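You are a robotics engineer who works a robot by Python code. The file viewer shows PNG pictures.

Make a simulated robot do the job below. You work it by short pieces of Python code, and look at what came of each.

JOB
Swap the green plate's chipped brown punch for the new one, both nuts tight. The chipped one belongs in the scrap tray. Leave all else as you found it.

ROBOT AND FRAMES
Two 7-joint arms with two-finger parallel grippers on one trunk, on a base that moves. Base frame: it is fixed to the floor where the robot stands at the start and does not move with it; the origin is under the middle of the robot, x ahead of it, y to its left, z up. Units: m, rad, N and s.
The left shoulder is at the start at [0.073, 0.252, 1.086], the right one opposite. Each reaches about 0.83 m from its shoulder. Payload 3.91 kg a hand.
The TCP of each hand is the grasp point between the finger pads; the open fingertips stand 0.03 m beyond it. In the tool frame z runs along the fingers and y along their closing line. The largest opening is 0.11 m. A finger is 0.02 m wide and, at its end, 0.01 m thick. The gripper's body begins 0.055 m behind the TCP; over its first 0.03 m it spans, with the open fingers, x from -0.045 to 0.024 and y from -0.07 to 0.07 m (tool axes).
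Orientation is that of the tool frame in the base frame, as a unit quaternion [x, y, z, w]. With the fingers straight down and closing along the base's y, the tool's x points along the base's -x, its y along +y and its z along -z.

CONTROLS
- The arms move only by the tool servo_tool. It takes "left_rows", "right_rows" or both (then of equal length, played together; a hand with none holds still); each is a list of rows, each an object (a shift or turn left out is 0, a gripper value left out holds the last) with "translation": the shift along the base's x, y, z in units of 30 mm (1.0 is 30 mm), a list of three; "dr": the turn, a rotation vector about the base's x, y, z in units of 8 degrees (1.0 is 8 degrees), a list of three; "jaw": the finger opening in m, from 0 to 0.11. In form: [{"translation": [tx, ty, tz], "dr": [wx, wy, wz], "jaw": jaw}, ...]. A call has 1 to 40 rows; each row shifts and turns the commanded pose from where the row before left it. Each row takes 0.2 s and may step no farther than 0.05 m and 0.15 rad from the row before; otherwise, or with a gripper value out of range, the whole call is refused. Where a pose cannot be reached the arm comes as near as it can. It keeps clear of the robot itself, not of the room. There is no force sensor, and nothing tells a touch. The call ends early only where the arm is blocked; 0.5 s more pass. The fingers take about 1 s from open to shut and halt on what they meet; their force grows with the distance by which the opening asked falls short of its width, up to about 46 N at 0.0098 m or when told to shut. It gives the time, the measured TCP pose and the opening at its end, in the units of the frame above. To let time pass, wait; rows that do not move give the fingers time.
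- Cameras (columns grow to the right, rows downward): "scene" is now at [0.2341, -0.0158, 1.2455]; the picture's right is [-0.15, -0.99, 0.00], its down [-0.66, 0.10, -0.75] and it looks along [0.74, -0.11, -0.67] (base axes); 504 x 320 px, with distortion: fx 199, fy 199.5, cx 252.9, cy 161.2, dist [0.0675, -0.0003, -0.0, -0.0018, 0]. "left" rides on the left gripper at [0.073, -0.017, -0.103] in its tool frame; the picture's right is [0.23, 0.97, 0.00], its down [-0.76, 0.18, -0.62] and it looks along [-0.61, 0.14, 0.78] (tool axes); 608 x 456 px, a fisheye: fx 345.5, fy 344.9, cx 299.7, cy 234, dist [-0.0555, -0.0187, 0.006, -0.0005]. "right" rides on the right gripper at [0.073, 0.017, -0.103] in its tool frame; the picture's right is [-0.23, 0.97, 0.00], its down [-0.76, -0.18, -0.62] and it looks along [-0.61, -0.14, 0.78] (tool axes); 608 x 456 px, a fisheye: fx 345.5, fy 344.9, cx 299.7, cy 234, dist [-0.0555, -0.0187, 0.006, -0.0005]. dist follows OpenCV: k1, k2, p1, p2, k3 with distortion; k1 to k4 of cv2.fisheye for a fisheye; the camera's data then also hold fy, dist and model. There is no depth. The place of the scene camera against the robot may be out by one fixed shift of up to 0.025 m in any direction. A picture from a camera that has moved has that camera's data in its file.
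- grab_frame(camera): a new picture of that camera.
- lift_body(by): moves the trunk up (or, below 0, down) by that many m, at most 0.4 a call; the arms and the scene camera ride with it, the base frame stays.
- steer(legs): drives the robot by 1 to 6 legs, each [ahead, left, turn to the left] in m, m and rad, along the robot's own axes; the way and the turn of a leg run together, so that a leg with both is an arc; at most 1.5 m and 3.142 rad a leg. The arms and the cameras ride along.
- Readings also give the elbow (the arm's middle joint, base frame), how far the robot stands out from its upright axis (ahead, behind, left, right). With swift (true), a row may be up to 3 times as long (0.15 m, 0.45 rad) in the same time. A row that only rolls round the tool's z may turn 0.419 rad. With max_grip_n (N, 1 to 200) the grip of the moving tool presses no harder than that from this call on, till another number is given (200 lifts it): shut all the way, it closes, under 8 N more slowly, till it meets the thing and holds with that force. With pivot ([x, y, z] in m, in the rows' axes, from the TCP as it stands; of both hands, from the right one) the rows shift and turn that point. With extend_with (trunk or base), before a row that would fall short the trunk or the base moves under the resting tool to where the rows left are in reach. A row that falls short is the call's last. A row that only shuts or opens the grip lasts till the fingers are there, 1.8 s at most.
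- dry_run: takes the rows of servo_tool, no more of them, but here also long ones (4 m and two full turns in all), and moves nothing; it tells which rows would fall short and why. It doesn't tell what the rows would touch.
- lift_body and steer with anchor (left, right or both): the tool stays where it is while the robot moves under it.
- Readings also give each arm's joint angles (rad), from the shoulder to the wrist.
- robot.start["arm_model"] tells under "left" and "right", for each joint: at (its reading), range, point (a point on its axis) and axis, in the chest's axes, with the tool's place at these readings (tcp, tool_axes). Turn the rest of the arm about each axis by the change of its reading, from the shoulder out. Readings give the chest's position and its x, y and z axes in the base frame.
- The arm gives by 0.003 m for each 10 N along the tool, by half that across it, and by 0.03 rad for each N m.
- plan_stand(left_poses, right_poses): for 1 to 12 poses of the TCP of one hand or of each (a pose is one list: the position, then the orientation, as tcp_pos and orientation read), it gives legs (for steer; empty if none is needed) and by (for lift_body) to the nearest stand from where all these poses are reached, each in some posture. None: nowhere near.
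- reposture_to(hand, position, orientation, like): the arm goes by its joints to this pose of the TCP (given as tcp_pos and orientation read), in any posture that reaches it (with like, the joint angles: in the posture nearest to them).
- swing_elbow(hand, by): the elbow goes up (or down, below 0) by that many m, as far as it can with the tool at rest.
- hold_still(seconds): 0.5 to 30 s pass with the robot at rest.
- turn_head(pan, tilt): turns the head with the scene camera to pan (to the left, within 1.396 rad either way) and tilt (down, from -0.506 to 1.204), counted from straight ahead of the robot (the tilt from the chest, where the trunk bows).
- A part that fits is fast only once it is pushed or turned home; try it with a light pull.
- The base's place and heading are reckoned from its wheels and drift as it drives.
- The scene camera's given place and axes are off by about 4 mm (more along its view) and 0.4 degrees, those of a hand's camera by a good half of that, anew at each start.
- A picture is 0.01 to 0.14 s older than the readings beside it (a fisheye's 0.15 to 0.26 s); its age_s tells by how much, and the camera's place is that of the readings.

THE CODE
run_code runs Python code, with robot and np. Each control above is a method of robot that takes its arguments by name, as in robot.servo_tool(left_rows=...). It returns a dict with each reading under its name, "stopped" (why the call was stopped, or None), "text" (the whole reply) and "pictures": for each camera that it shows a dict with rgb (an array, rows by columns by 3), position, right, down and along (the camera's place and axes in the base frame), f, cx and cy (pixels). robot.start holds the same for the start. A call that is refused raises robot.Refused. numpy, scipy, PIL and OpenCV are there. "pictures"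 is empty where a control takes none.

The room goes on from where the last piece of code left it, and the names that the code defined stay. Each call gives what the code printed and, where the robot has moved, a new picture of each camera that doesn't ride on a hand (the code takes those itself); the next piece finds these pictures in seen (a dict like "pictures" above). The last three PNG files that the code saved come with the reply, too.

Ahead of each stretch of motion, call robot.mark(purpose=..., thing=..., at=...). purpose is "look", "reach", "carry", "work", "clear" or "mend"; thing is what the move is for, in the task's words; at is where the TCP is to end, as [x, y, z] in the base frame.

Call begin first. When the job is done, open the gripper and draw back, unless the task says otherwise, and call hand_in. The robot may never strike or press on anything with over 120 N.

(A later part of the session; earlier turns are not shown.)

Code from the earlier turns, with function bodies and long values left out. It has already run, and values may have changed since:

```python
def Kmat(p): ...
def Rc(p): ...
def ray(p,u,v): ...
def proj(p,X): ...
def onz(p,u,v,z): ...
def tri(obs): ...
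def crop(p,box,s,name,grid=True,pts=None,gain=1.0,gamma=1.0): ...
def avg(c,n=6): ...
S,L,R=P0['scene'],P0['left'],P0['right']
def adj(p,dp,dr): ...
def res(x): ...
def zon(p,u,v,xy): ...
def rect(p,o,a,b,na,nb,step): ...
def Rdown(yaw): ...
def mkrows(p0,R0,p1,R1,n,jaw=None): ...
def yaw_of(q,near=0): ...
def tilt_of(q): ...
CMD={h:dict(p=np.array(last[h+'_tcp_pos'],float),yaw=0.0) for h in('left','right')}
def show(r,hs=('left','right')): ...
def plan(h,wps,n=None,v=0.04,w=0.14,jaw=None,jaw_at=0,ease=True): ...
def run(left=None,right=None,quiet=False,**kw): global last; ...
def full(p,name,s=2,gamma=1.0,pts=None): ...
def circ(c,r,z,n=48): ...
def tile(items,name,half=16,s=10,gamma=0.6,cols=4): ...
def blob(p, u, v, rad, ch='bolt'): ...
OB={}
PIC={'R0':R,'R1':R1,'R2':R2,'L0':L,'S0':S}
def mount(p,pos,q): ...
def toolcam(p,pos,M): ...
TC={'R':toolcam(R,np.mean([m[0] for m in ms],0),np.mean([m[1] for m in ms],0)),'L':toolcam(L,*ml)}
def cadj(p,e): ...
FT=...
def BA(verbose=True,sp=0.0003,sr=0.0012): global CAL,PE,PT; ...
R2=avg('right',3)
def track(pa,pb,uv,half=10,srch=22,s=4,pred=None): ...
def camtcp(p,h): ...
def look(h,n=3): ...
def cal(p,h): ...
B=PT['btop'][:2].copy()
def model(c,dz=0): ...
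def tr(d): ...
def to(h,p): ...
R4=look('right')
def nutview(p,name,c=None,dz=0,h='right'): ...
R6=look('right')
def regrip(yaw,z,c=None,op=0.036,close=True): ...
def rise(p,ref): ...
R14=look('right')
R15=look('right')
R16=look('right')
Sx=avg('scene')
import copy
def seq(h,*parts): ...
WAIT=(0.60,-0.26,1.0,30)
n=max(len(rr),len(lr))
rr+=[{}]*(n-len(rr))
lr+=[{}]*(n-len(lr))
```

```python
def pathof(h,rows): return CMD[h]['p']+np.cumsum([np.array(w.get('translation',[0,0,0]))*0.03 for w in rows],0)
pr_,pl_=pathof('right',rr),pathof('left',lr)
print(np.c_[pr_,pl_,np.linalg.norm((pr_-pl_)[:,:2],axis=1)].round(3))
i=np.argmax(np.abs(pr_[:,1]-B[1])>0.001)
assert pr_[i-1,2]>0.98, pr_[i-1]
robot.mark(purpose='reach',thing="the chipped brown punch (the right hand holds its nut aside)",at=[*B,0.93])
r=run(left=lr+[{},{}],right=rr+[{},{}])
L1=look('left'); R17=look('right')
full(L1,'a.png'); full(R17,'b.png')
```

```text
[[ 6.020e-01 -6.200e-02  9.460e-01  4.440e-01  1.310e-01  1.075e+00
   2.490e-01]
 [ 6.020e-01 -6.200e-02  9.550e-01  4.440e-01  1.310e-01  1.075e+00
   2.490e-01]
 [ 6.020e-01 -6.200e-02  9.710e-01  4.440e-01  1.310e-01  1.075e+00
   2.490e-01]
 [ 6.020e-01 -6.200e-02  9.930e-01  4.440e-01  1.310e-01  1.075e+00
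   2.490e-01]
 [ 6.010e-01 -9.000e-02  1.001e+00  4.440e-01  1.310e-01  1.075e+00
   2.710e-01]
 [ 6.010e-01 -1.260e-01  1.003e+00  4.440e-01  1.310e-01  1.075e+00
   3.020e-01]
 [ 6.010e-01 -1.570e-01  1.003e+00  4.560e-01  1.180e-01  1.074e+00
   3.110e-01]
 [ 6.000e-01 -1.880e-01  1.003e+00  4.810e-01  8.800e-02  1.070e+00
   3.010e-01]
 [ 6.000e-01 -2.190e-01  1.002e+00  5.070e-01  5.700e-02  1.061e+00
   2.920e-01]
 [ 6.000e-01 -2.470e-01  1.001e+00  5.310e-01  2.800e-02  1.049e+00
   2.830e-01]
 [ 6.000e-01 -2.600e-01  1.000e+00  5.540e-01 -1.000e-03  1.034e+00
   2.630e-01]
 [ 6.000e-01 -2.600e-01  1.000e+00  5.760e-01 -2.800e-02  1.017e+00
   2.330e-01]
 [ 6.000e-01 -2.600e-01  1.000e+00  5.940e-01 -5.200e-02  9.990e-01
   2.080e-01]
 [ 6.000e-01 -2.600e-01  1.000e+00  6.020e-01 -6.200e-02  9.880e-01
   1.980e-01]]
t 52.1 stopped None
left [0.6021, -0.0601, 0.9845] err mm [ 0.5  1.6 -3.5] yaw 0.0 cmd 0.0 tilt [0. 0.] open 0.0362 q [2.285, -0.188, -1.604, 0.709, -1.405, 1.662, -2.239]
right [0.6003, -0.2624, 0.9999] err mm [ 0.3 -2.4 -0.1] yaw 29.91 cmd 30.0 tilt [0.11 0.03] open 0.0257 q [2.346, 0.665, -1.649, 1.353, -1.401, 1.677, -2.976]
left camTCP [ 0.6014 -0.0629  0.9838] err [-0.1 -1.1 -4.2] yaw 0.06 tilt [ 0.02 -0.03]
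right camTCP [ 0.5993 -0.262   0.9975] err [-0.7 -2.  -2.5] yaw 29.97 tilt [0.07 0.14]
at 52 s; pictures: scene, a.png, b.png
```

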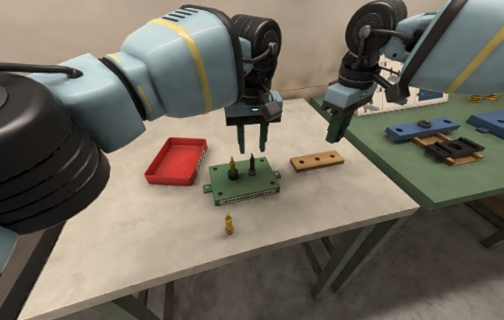

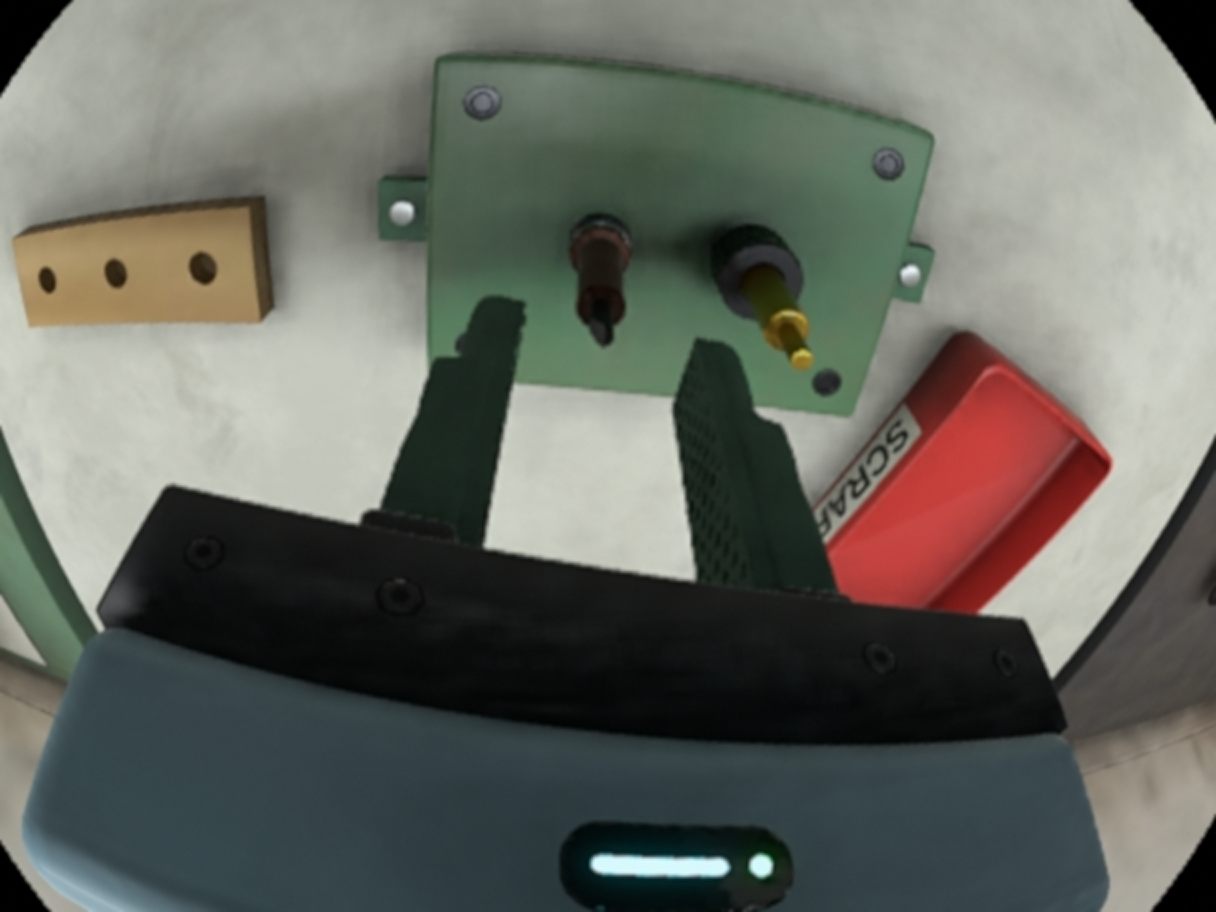

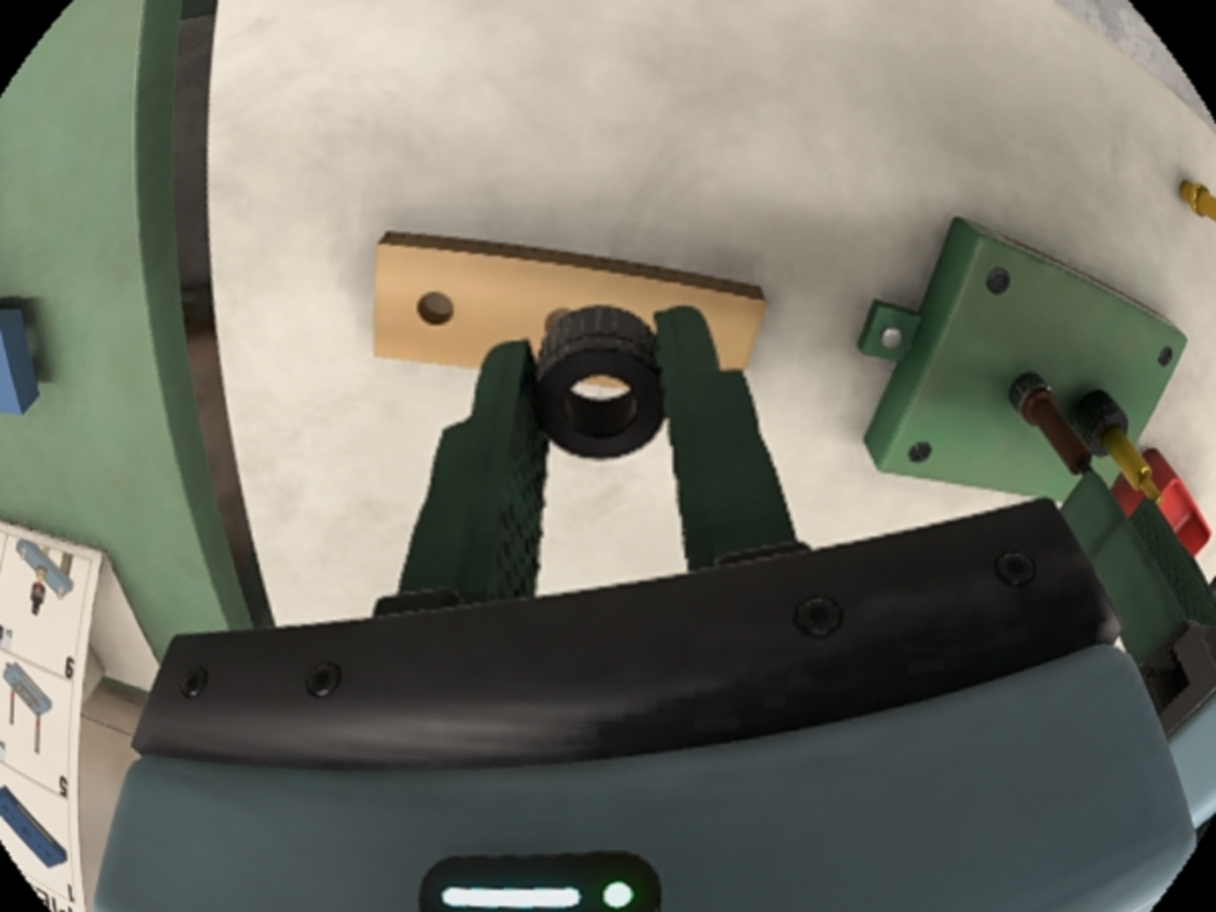

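```python
OB['L1']={'nr':blob(L1,241,51,12),'nl':blob(L1,443.8,81.5,11),'fl':blob(L1,412.7,190.7,10),'gtip':(400.3,179),'gsh':(393.6,165),'gtop':(380,140),'rtab':(200.6,106),'ltab':(454.8,136.8)}
OB['R17']={'nr':blob(R17,498.5,140,9),'fr':blob(R17,459.7,225.6,8),'nl':blob(R17,582.2,177.7,7),'rtab':(445.2,168.8)}
PIC['L1']=L1; PIC['R17']=R17
FT['L']+=[((1,-1),.0362,(263,150.5)),((1,1),.0362,(347.5,168.5)),((-1,1),.0362,(336,203))]
tile([(k,L1,*uv) for k,uv in OB['L1'].items()]+[('f',L1,*t[2]) for t in FT['L'][4:]]+[(k,R17,*uv) for k,uv in OB['R17'].items()],'a.png',half=24,s=6)
crop(L1,(260,95,345,185),12,'b.png',gamma=0.55)
crop(R17,(490,170,590,260),11,'c.png',gamma=0.55)
```

```text
at 52 s; pictures: a.png, b.png, c.png
```

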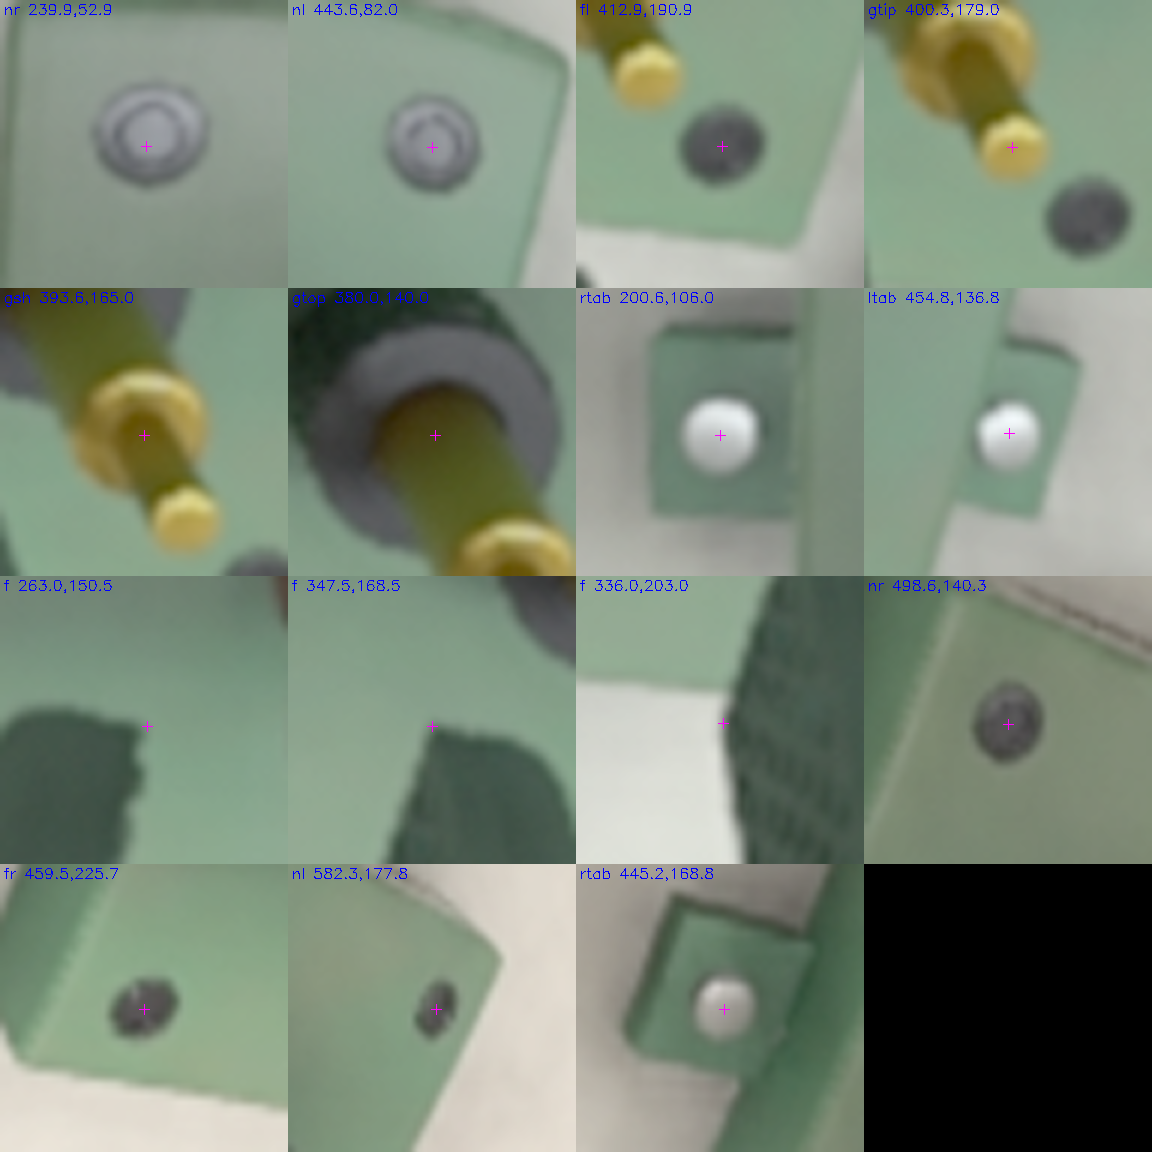

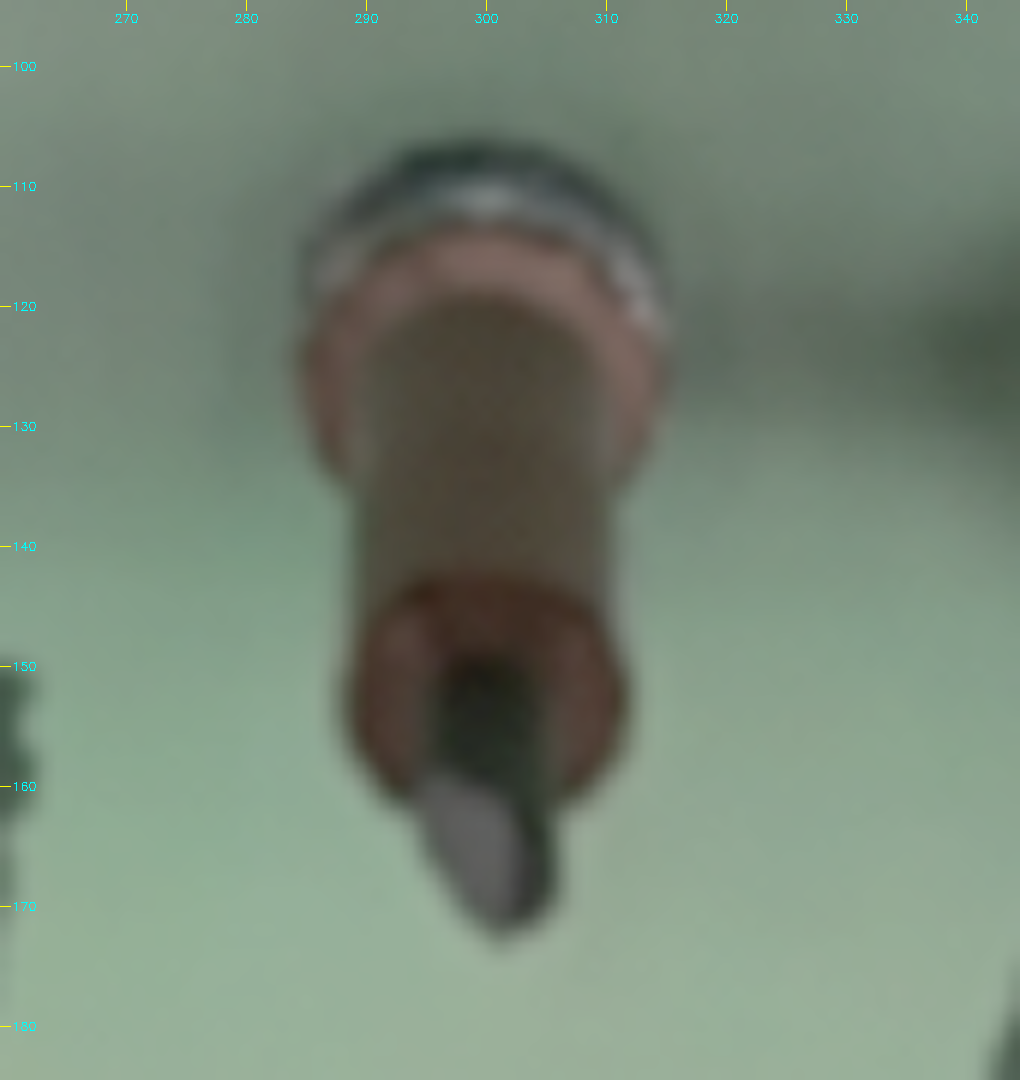

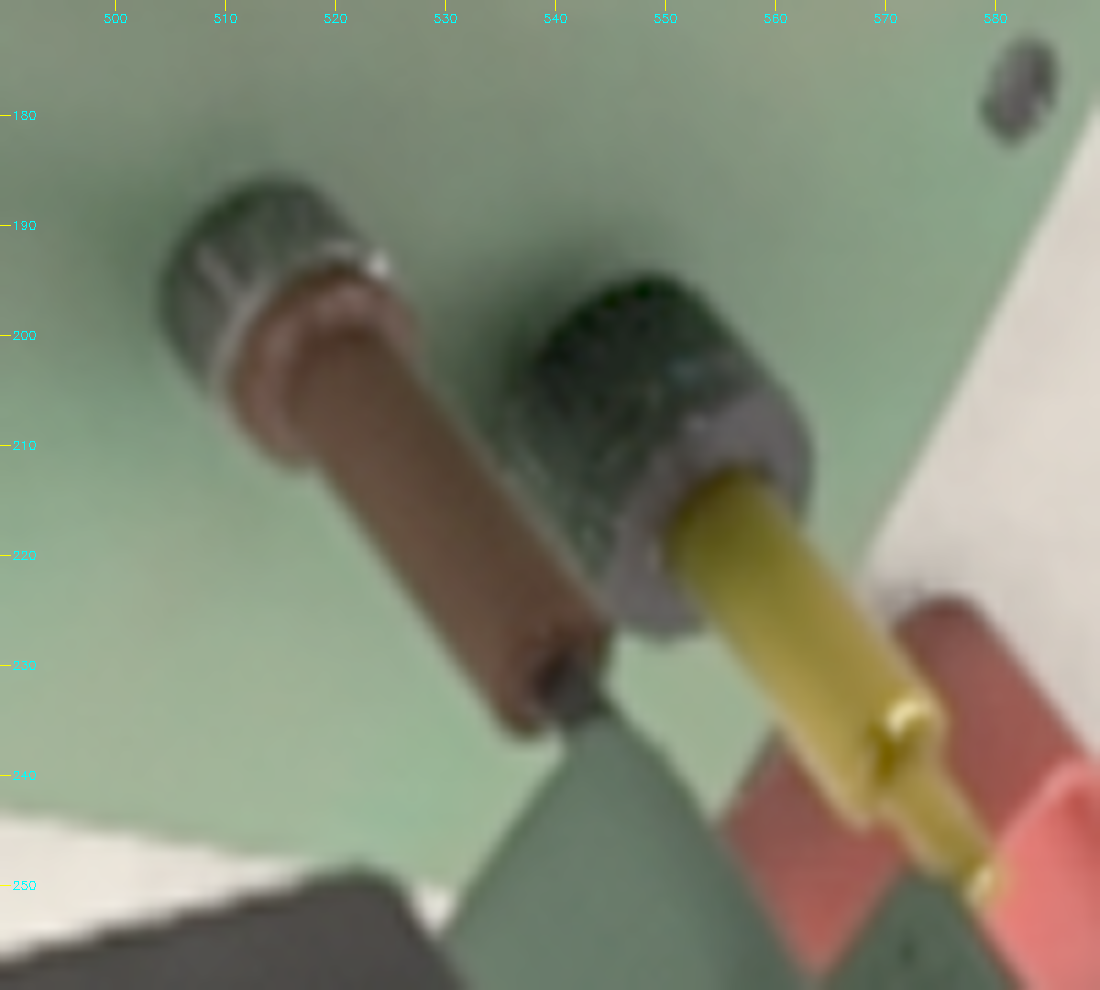

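```python
OB['L1'].update(nr=(240.7,51.0),nl=(443.7,81.5),gtip=(400.6,179.3),gsh=(392.9,164.3),gtop=(380.2,140.2),ltab=(454.8,137.3),bsh=(299.9,153.1))
OB['R17'].update(gtop=(553.8,215.8),gtip=(578.9,249.4))
FT['L'][4]=((1,-1),.0362,(262.6,150.3)); FT['L'][5]=((1,1),.0362,(347.3,168.3))
BA(sp=0.0007,sr=0.0012)
u,v=proj(cal(R2,'right'),[0.46,0.0065,0.88])[0].astype(int)
crop(R2,(u-40,v-40,u+40,v+40),13,'a.png',gamma=0.8)
crop(R17,(578,80,608,120),22,'b.png',gamma=0.8)
crop(R,(440,88,482,124),22,'c.png',gamma=0.8)
```

```text
R0 {'nr': (-0.1, -0.1), 'fr': (0.0, -0.2), 'newtip': (-0.1, 0.3), 'rtab': (0.4, 0.2), 'btop': (-0.0, -0.1), 'bsh': (-0.1, -0.0)} [ 0.3  0.3  0.2 -0.3  0.3  0.1]
R1 {'nr': (-0.0, 0.1), 'fr': (0.1, 0.1), 'nl': (-0.1, 0.0), 'fl': (-0.0, 0.0), 'gtip': (-0.1, -0.1), 'newtip': (0.2, -0.0), 'btop': (-0.1, 0.1), 'gtop': (-0.4, -0.2), 'bsh': (0.0, 0.0), 'gsh': (-0.1, -0.0), 'ltab': (0.1, 0.0)} [-0.7  0.   0.6 -0.1 -1.  -0.1]
R2 {'nr': (-0.1, 0.3), 'fr': (0.1, -0.1), 'fl': (0.0, -0.2), 'gtip': (-0.1, 0.0), 'newtip': (0.1, -0.3), 'btop': (-0.0, 0.1), 'gtop': (0.3, 0.2), 'bsh': (-0.0, -0.0), 'gsh': (0.1, -0.1), 'rtab': (-0.1, -0.1)} [ 0.5 -0.6  0.2  0.3  0.5 -0.3]
L0 {'nr': (0.0, -0.1), 'fl': (-0.1, -0.1), 'newtip': (0.0, -0.2), 'ltab': (0.0, 0.3)} [ 0.2 -0.2 -0.1  0.   0.1  0.3]
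S0 {'nr': (0.1, -0.1), 'fr': (0.1, -0.1), 'nl': (-0.1, -0.1), 'fl': (0.1, 0.2), 'newtip': (-0.2, -0.0), 'rtab': (-0.3, -0.5), 'ltab': (-0.0, 0.2), 'btop': (0.0, 0.1), 'bsh': (0.0, -0.1), 'gtop': (0.3, 0.1)} [-0.  -0.  -0.   0.   0.1 -0.1]
L1 {'nr': (-0.0, -0.1), 'nl': (0.0, 0.2), 'fl': (0.2, 0.3), 'gtip': (-0.1, -0.1), 'gsh': (0.0, 0.1), 'gtop': (-0.0, 0.1), 'rtab': (0.1, -0.0), 'ltab': (-0.1, -0.2), 'bsh': (0.0, -0.0)} [ 0.9  0.3 -0.  -0.2  0.3  0.3]
R17 {'nr': (-0.1, -0.1), 'fr': (-0.0, 0.3), 'nl': (0.1, -0.3), 'rtab': (-0.0, -0.4), 'gtop': (-0.0, 0.2), 'gtip': (0.0, 0.6)} [-0.3  0.9 -0.5 -0.3  0.1  0.5]
R fingers [[0.3, 0.2], [0.2, -0.2], [-0.5, 0.3], [-0.3, -0.1], [-0.1, 0.0], [0.1, -0.0], [0.3, -0.3]]
L fingers [[0.3, -0.2], [-0.1, 0.6], [0.5, -0.3], [-0.3, -0.2], [-0.4, 0.2], [0.3, 0.0], [-0.4, -0.0]]
cost 19.564038368388502 finger [-0.0005  0.001  -0.    ]
R [-0.1 -1.9  1.  -1.3  1.9  2.9]
L [-1.1  0.5 -1.8 -2.4  1.8  2.3]
S [-8.4 -2.3 -0.1  0.2  2.3 -5.2]
bsh [ 0.601  -0.0622  0.929 ] [0.6 0.5 1. ]
btop [ 0.601  -0.0622  0.8963] [0.6 0.5 1.1]
fl [0.6339 0.033  0.8764] [0.7 0.7 1.1]
fr [ 0.6498 -0.0974  0.8764] [0.7 0.6 1.1]
gsh [ 0.5951 -0.0128  0.9289] [0.6 0.6 1.1]
gtip [ 0.595  -0.0128  0.9452] [0.6 0.6 1. ]
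gtop [ 0.5951 -0.0128  0.8959] [0.6 0.6 1.1]
ltab [0.5866 0.0565 0.8599] [0.8 0.7 1.3]
newtip [0.4599 0.0061 0.9193] [0.6 0.6 1.1]
nl [0.5469 0.0224 0.8764] [0.6 0.7 1.1]
nr [ 0.5626 -0.108   0.8765] [0.6 0.5 1.1]
rtab [ 0.6095 -0.1314  0.8602] [0.7 0.6 1.3]
at 52 s; pictures: a.png, b.png, c.png
```

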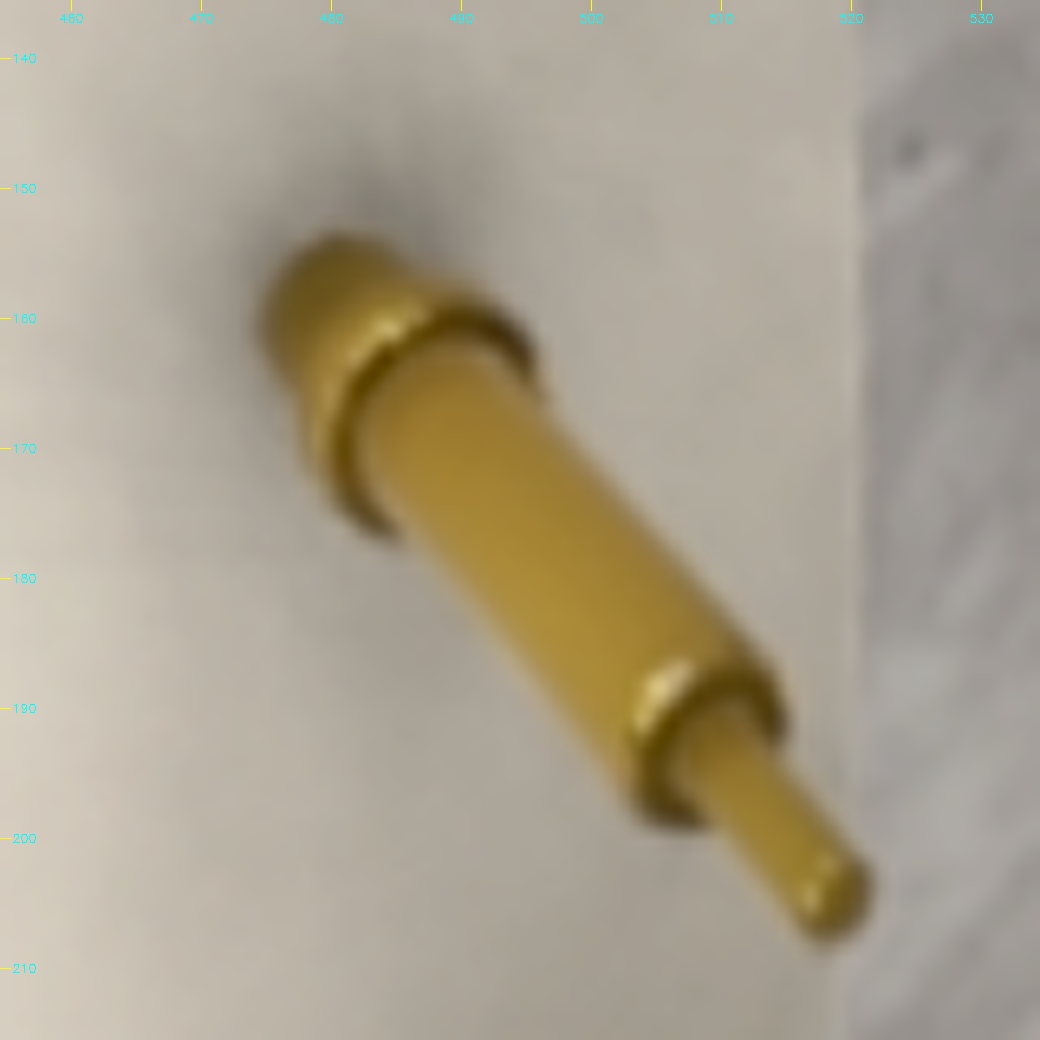

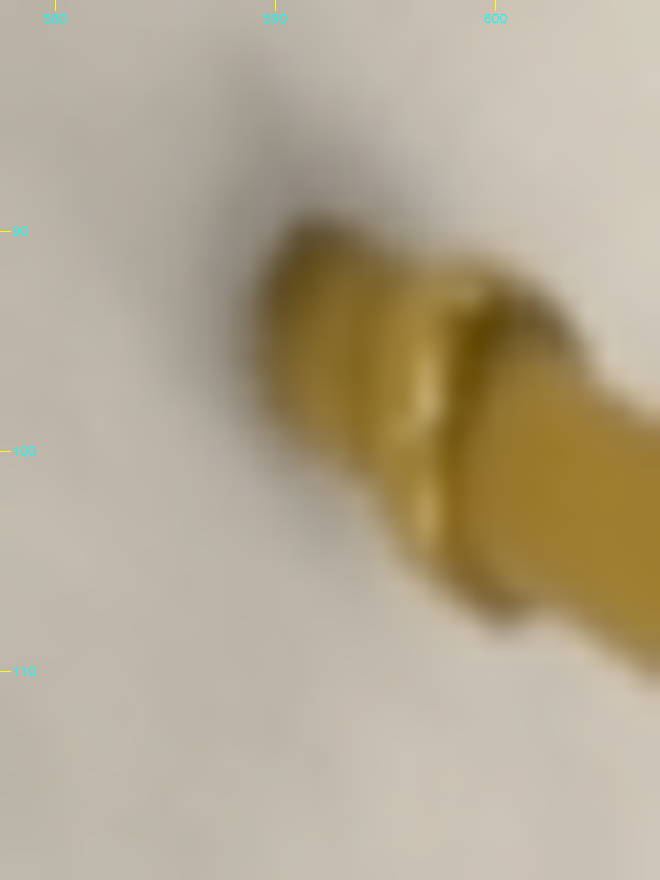

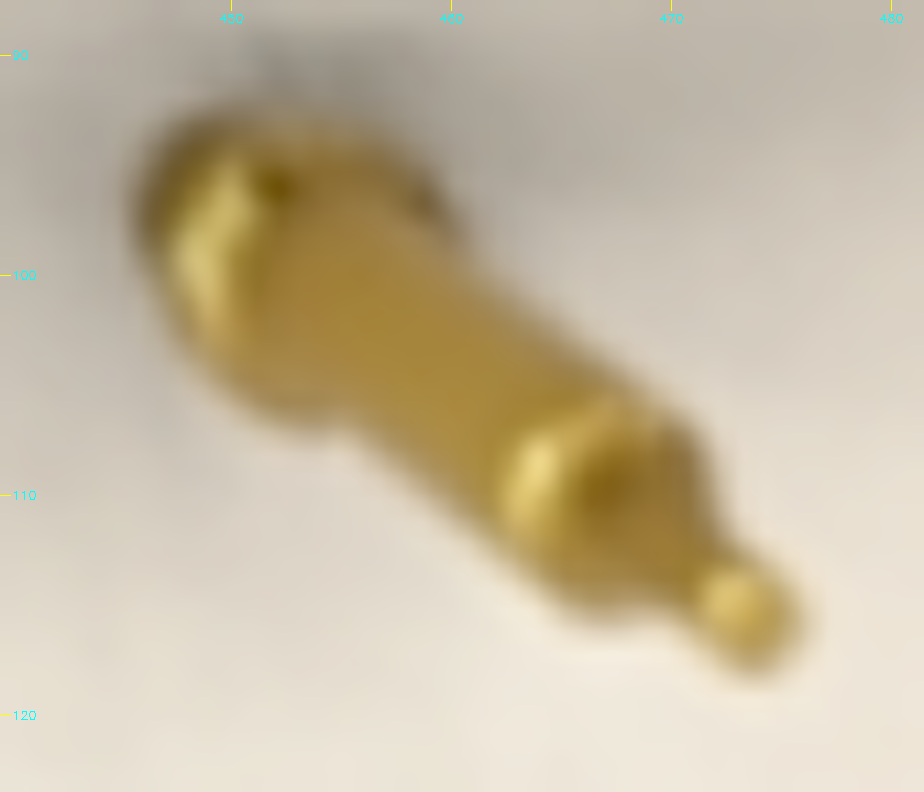

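```python
def best(k): return cadj(PIC[k],CAL[k[0]]+PE[k])
N=PT['newtip'][:2].copy(); Bv=PT['btop'][:2].copy()
PROF=[(.003,0),(.006,-.0163),(.0085,-.0545),(.0085,-.0575),(.006,-.0675)]
def pm(c,ztip): return np.vstack([circ(c,r,ztip+dz,28) for r,dz in PROF])
crop(R2,(u-40,v-40,u+40,v+40),13,'a.png',gamma=0.8,pts=proj(best('R2'),pm(N,PT['newtip'][2])))
crop(R17,(495,175,555,245),15,'b.png',gamma=0.55,pts=proj(best('R17'),np.vstack([pm(Bv,0.9453)[:-28],circ(Bv,.0095,.8762),circ(Bv,.0095,.8875)])))
crop(L1,(270,95,335,180),12,'c.png',gamma=0.55,pts=proj(best('L1'),np.vstack([pm(Bv,0.9453)[:-28],circ(Bv,.0095,.8762),circ(Bv,.0095,.8875)])))
print('left true tcp',camtcp(cadj(L1,PE['L1']),'left')[0].round(4),CMD['left']['p'])
```

```text
left true tcp [ 0.6015 -0.0619  0.984 ] [ 0.60155585 -0.06174453  0.988     ]
at 52 s; pictures: a.png, b.png, c.png
```

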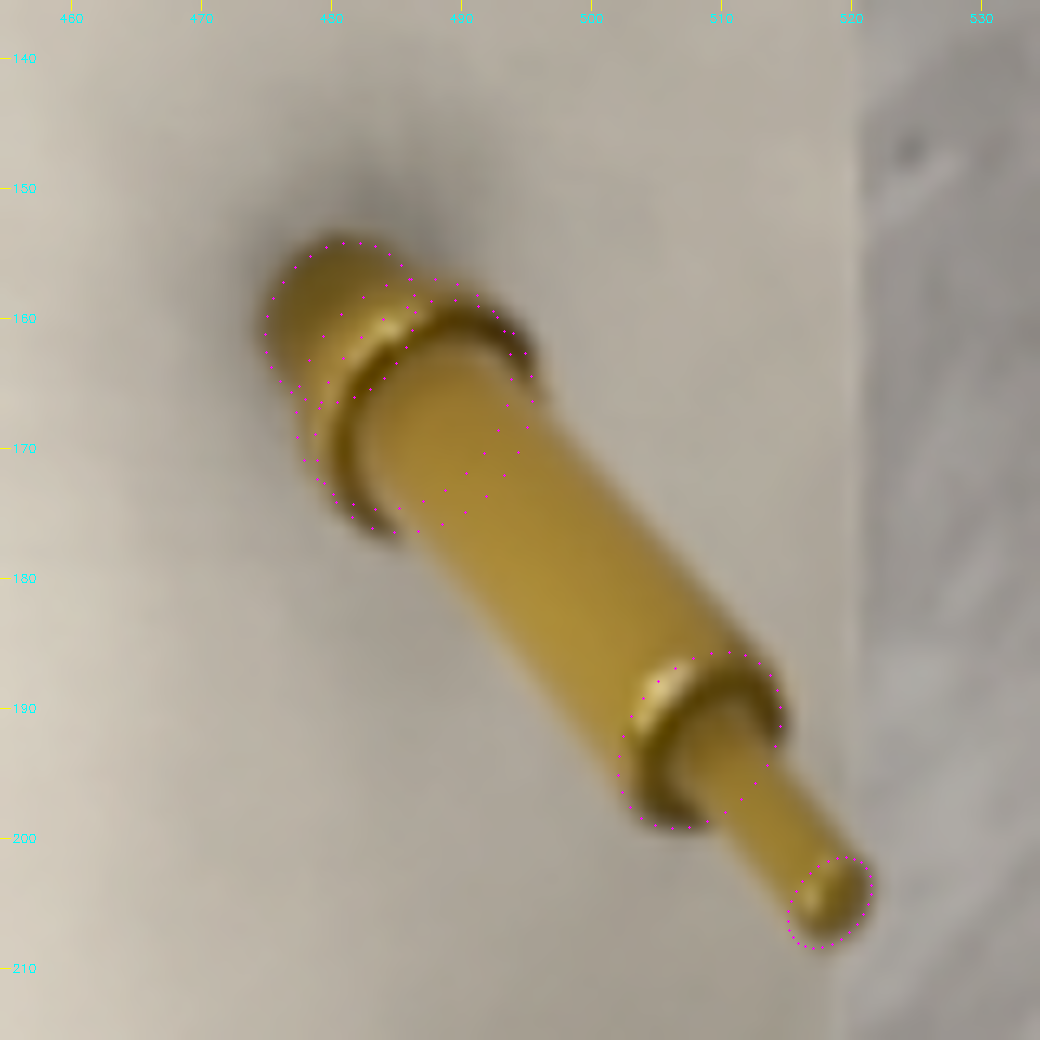

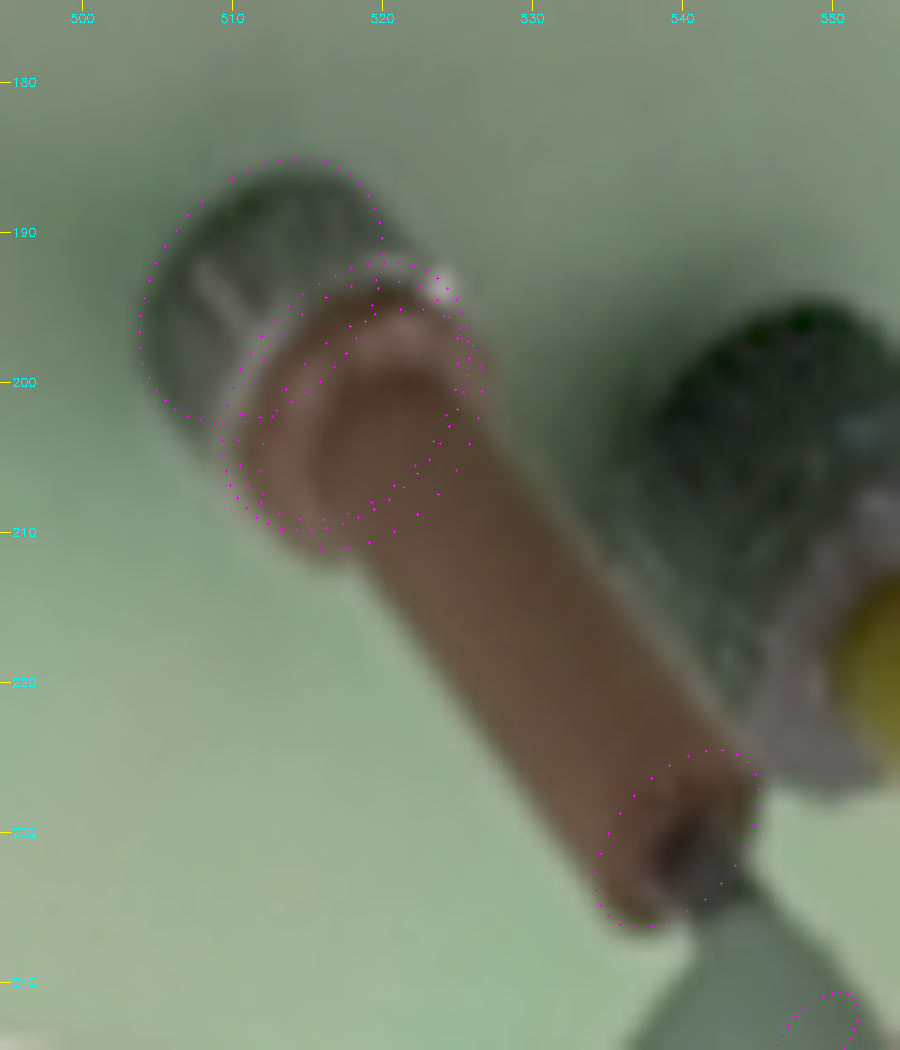

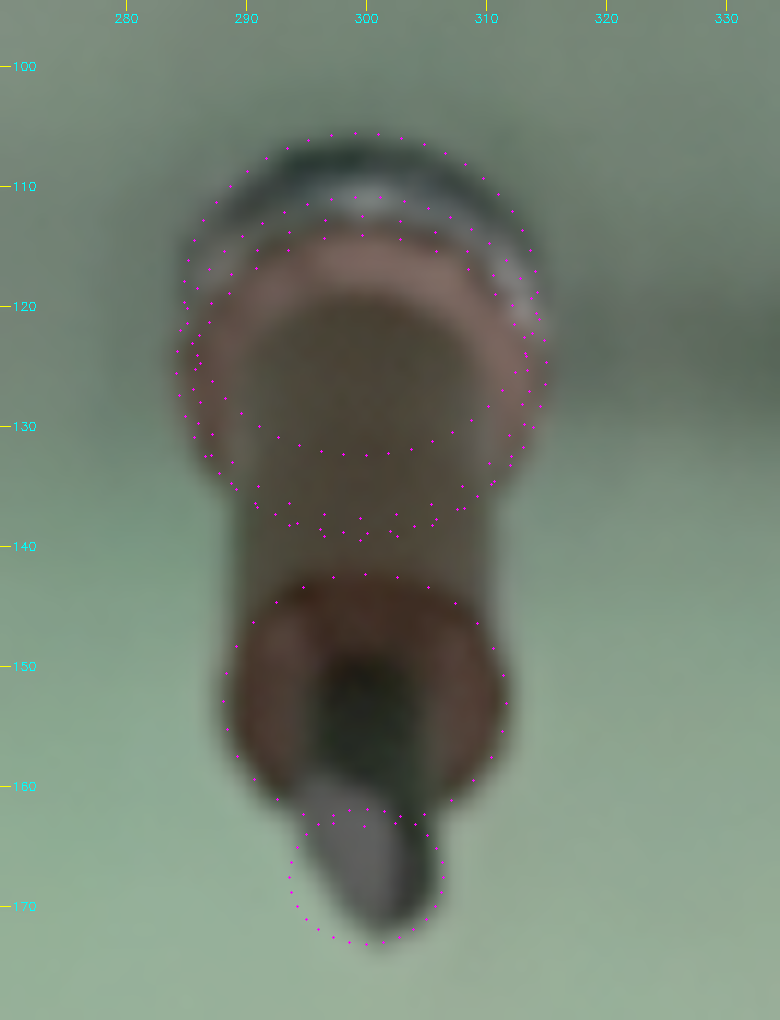

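```python
robot.mark(purpose='reach',thing="the chipped brown punch",at=[*Bv,0.932])
r=run(left=plan('left',[(0.6015,-0.0620,0.934,0)],v=0.02,jaw=0.028)+[{},{}])
L2=look('left'); R18=look('right')
def axisview(p,name,h='left',box=(230,110,380,310),s=5,ztip=None,c=None):
    T=cadj(TC[h[0].upper()],CAL[h[0].upper()])
    pts=proj(T,[[0,0,z] for z in np.arange(-0.015,0.07,0.005)])
    if ztip is not None: pts=np.vstack([pts,proj(cal(p,h),pm(c,ztip))])
    crop(p,box,s,name,gamma=0.55,pts=pts)
axisview(L2,'a.png',ztip=0.9453,c=Bv)
crop(R18,(470,160,590,270),9,'b.png',gamma=0.55)
```

```text
t 53.4 stopped None
left [0.6019, -0.0618, 0.933] err mm [ 0.4  0.2 -1. ] yaw 0.0 cmd 0.0 tilt [0.11 0.  ] open 0.0285 q [2.206, -0.162, -1.637, 0.78, -1.443, 1.583, -2.203]
left camTCP [ 0.6008 -0.0624  0.9336] err [-0.7 -0.4 -0.4] yaw -0.1 tilt [0.08 0.04]
right camTCP [ 0.5993 -0.2622  0.9975] err [-0.7 -2.2 -2.5] yaw 29.96 tilt [0.07 0.15]
at 53 s; pictures: scene, a.png, b.png
```

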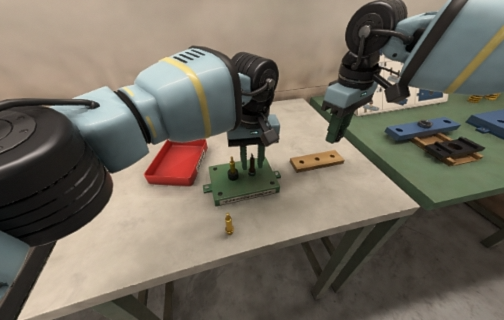

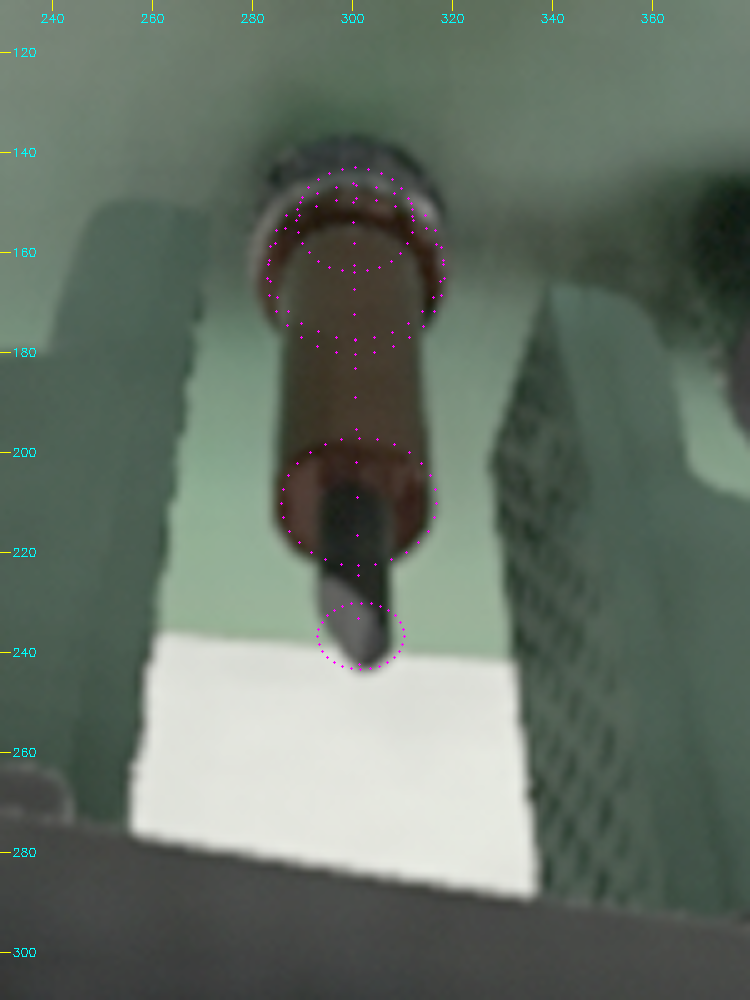

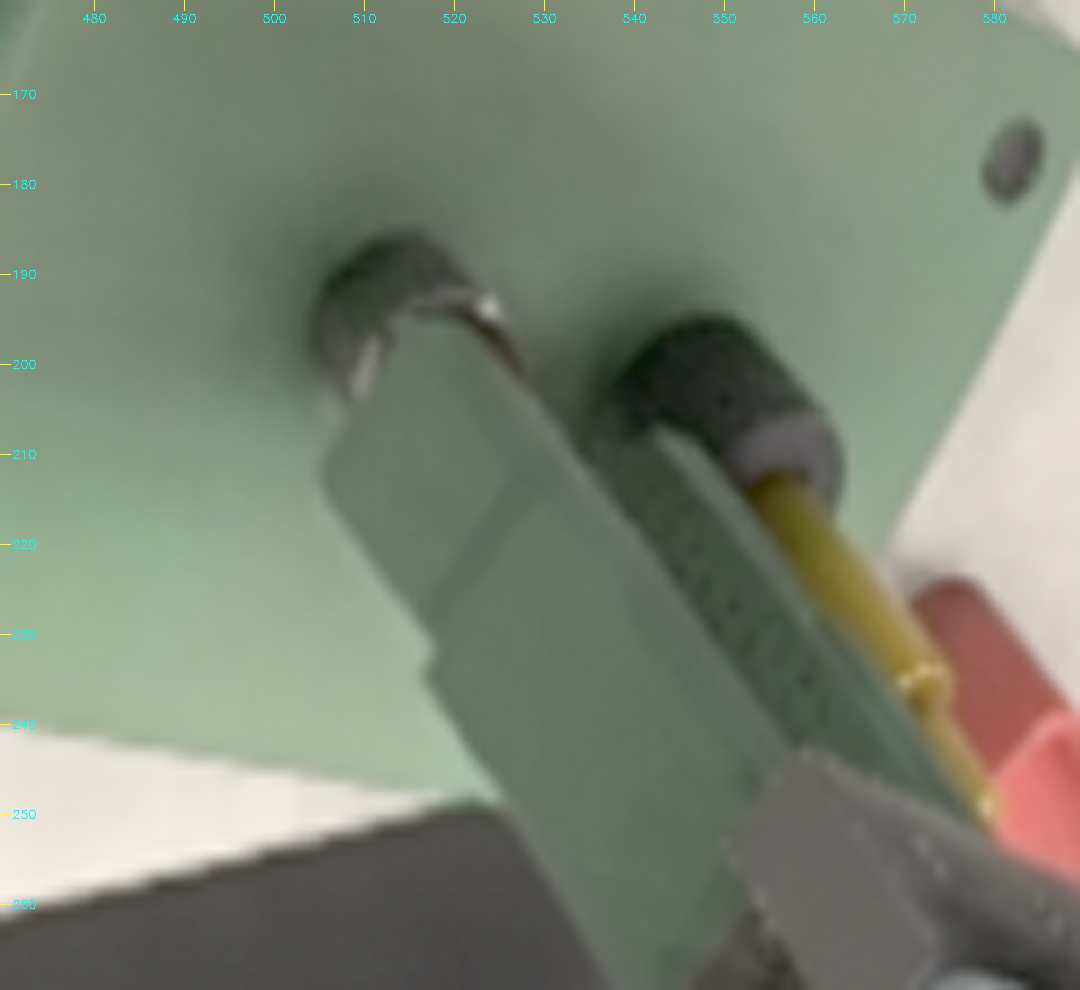

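```python
Sb=best('S0')
print('tray corners',tri([(Sb,143.8,174),(best('L0'),326,257),(best('L1'),555,231)]),tri([(Sb,190,177),(best('L0'),233,224),(best('L1'),494,183)]))
TR=np.array([onz(Sb,u,v,0.886) for u,v in[(143.5,174),(190,177),(205,138.5)]]); print(TR.round(3),(TR[0]+TR[2])/2)
r=run(left=[{'jaw':0.0},{},{}],max_grip_n=25)
L3=look('left'); axisview(L3,'a.png')
robot.mark(purpose='carry',thing="the chipped brown punch, to the scrap tray",at=[0.685,0.135,0.915])
r=run(left=plan('left',[(0.6015,-0.0620,0.960,0)],v=0.007)+[{},{}])
L4=look('left'); R19=look('right'); axisview(L4,'b.png'); crop(R19,(480,165,570,255),12,'c.png',gamma=0.55)
```

```text
tray corners (array([0.62812367, 0.20508053, 0.88406595]), [2.2, 1.3, 1.6]) (array([0.60400488, 0.09395182, 0.8834297 ]), [0.9, 0.7, 0.3])
[[0.629 0.205 0.886]
 [0.602 0.092 0.886]
 [0.763 0.06  0.886]] [0.69612129 0.13258169 0.886     ]
t 55.0 stopped None
left [0.602, -0.0616, 0.933] err mm [ 0.5  0.4 -1. ] yaw 0.0 cmd 0.0 tilt [0. 0.] open 0.0123 q [2.206, -0.162, -1.637, 0.778, -1.442, 1.583, -2.204]
left camTCP [ 0.601  -0.0622  0.9336] err [-0.5 -0.2 -0.4] yaw -0.1 tilt [0.07 0.05]
t 56.5 stopped None
left [0.6013, -0.061, 0.9598] err mm [-0.2  1.  -0.2] yaw 0.0 cmd 0.0 tilt [0. 0.] open 0.0123 q [2.244, -0.171, -1.618, 0.752, -1.426, 1.623, -2.217]
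left camTCP [ 0.6014 -0.0622  0.9587] err [-0.1 -0.2 -1.3] yaw -0.06 tilt [0.05 0.  ]
right camTCP [ 0.5993 -0.2621  0.9974] err [-0.7 -2.1 -2.6] yaw 29.96 tilt [0.07 0.14]
at 57 s; pictures: scene, a.png, b.png, c.png
```

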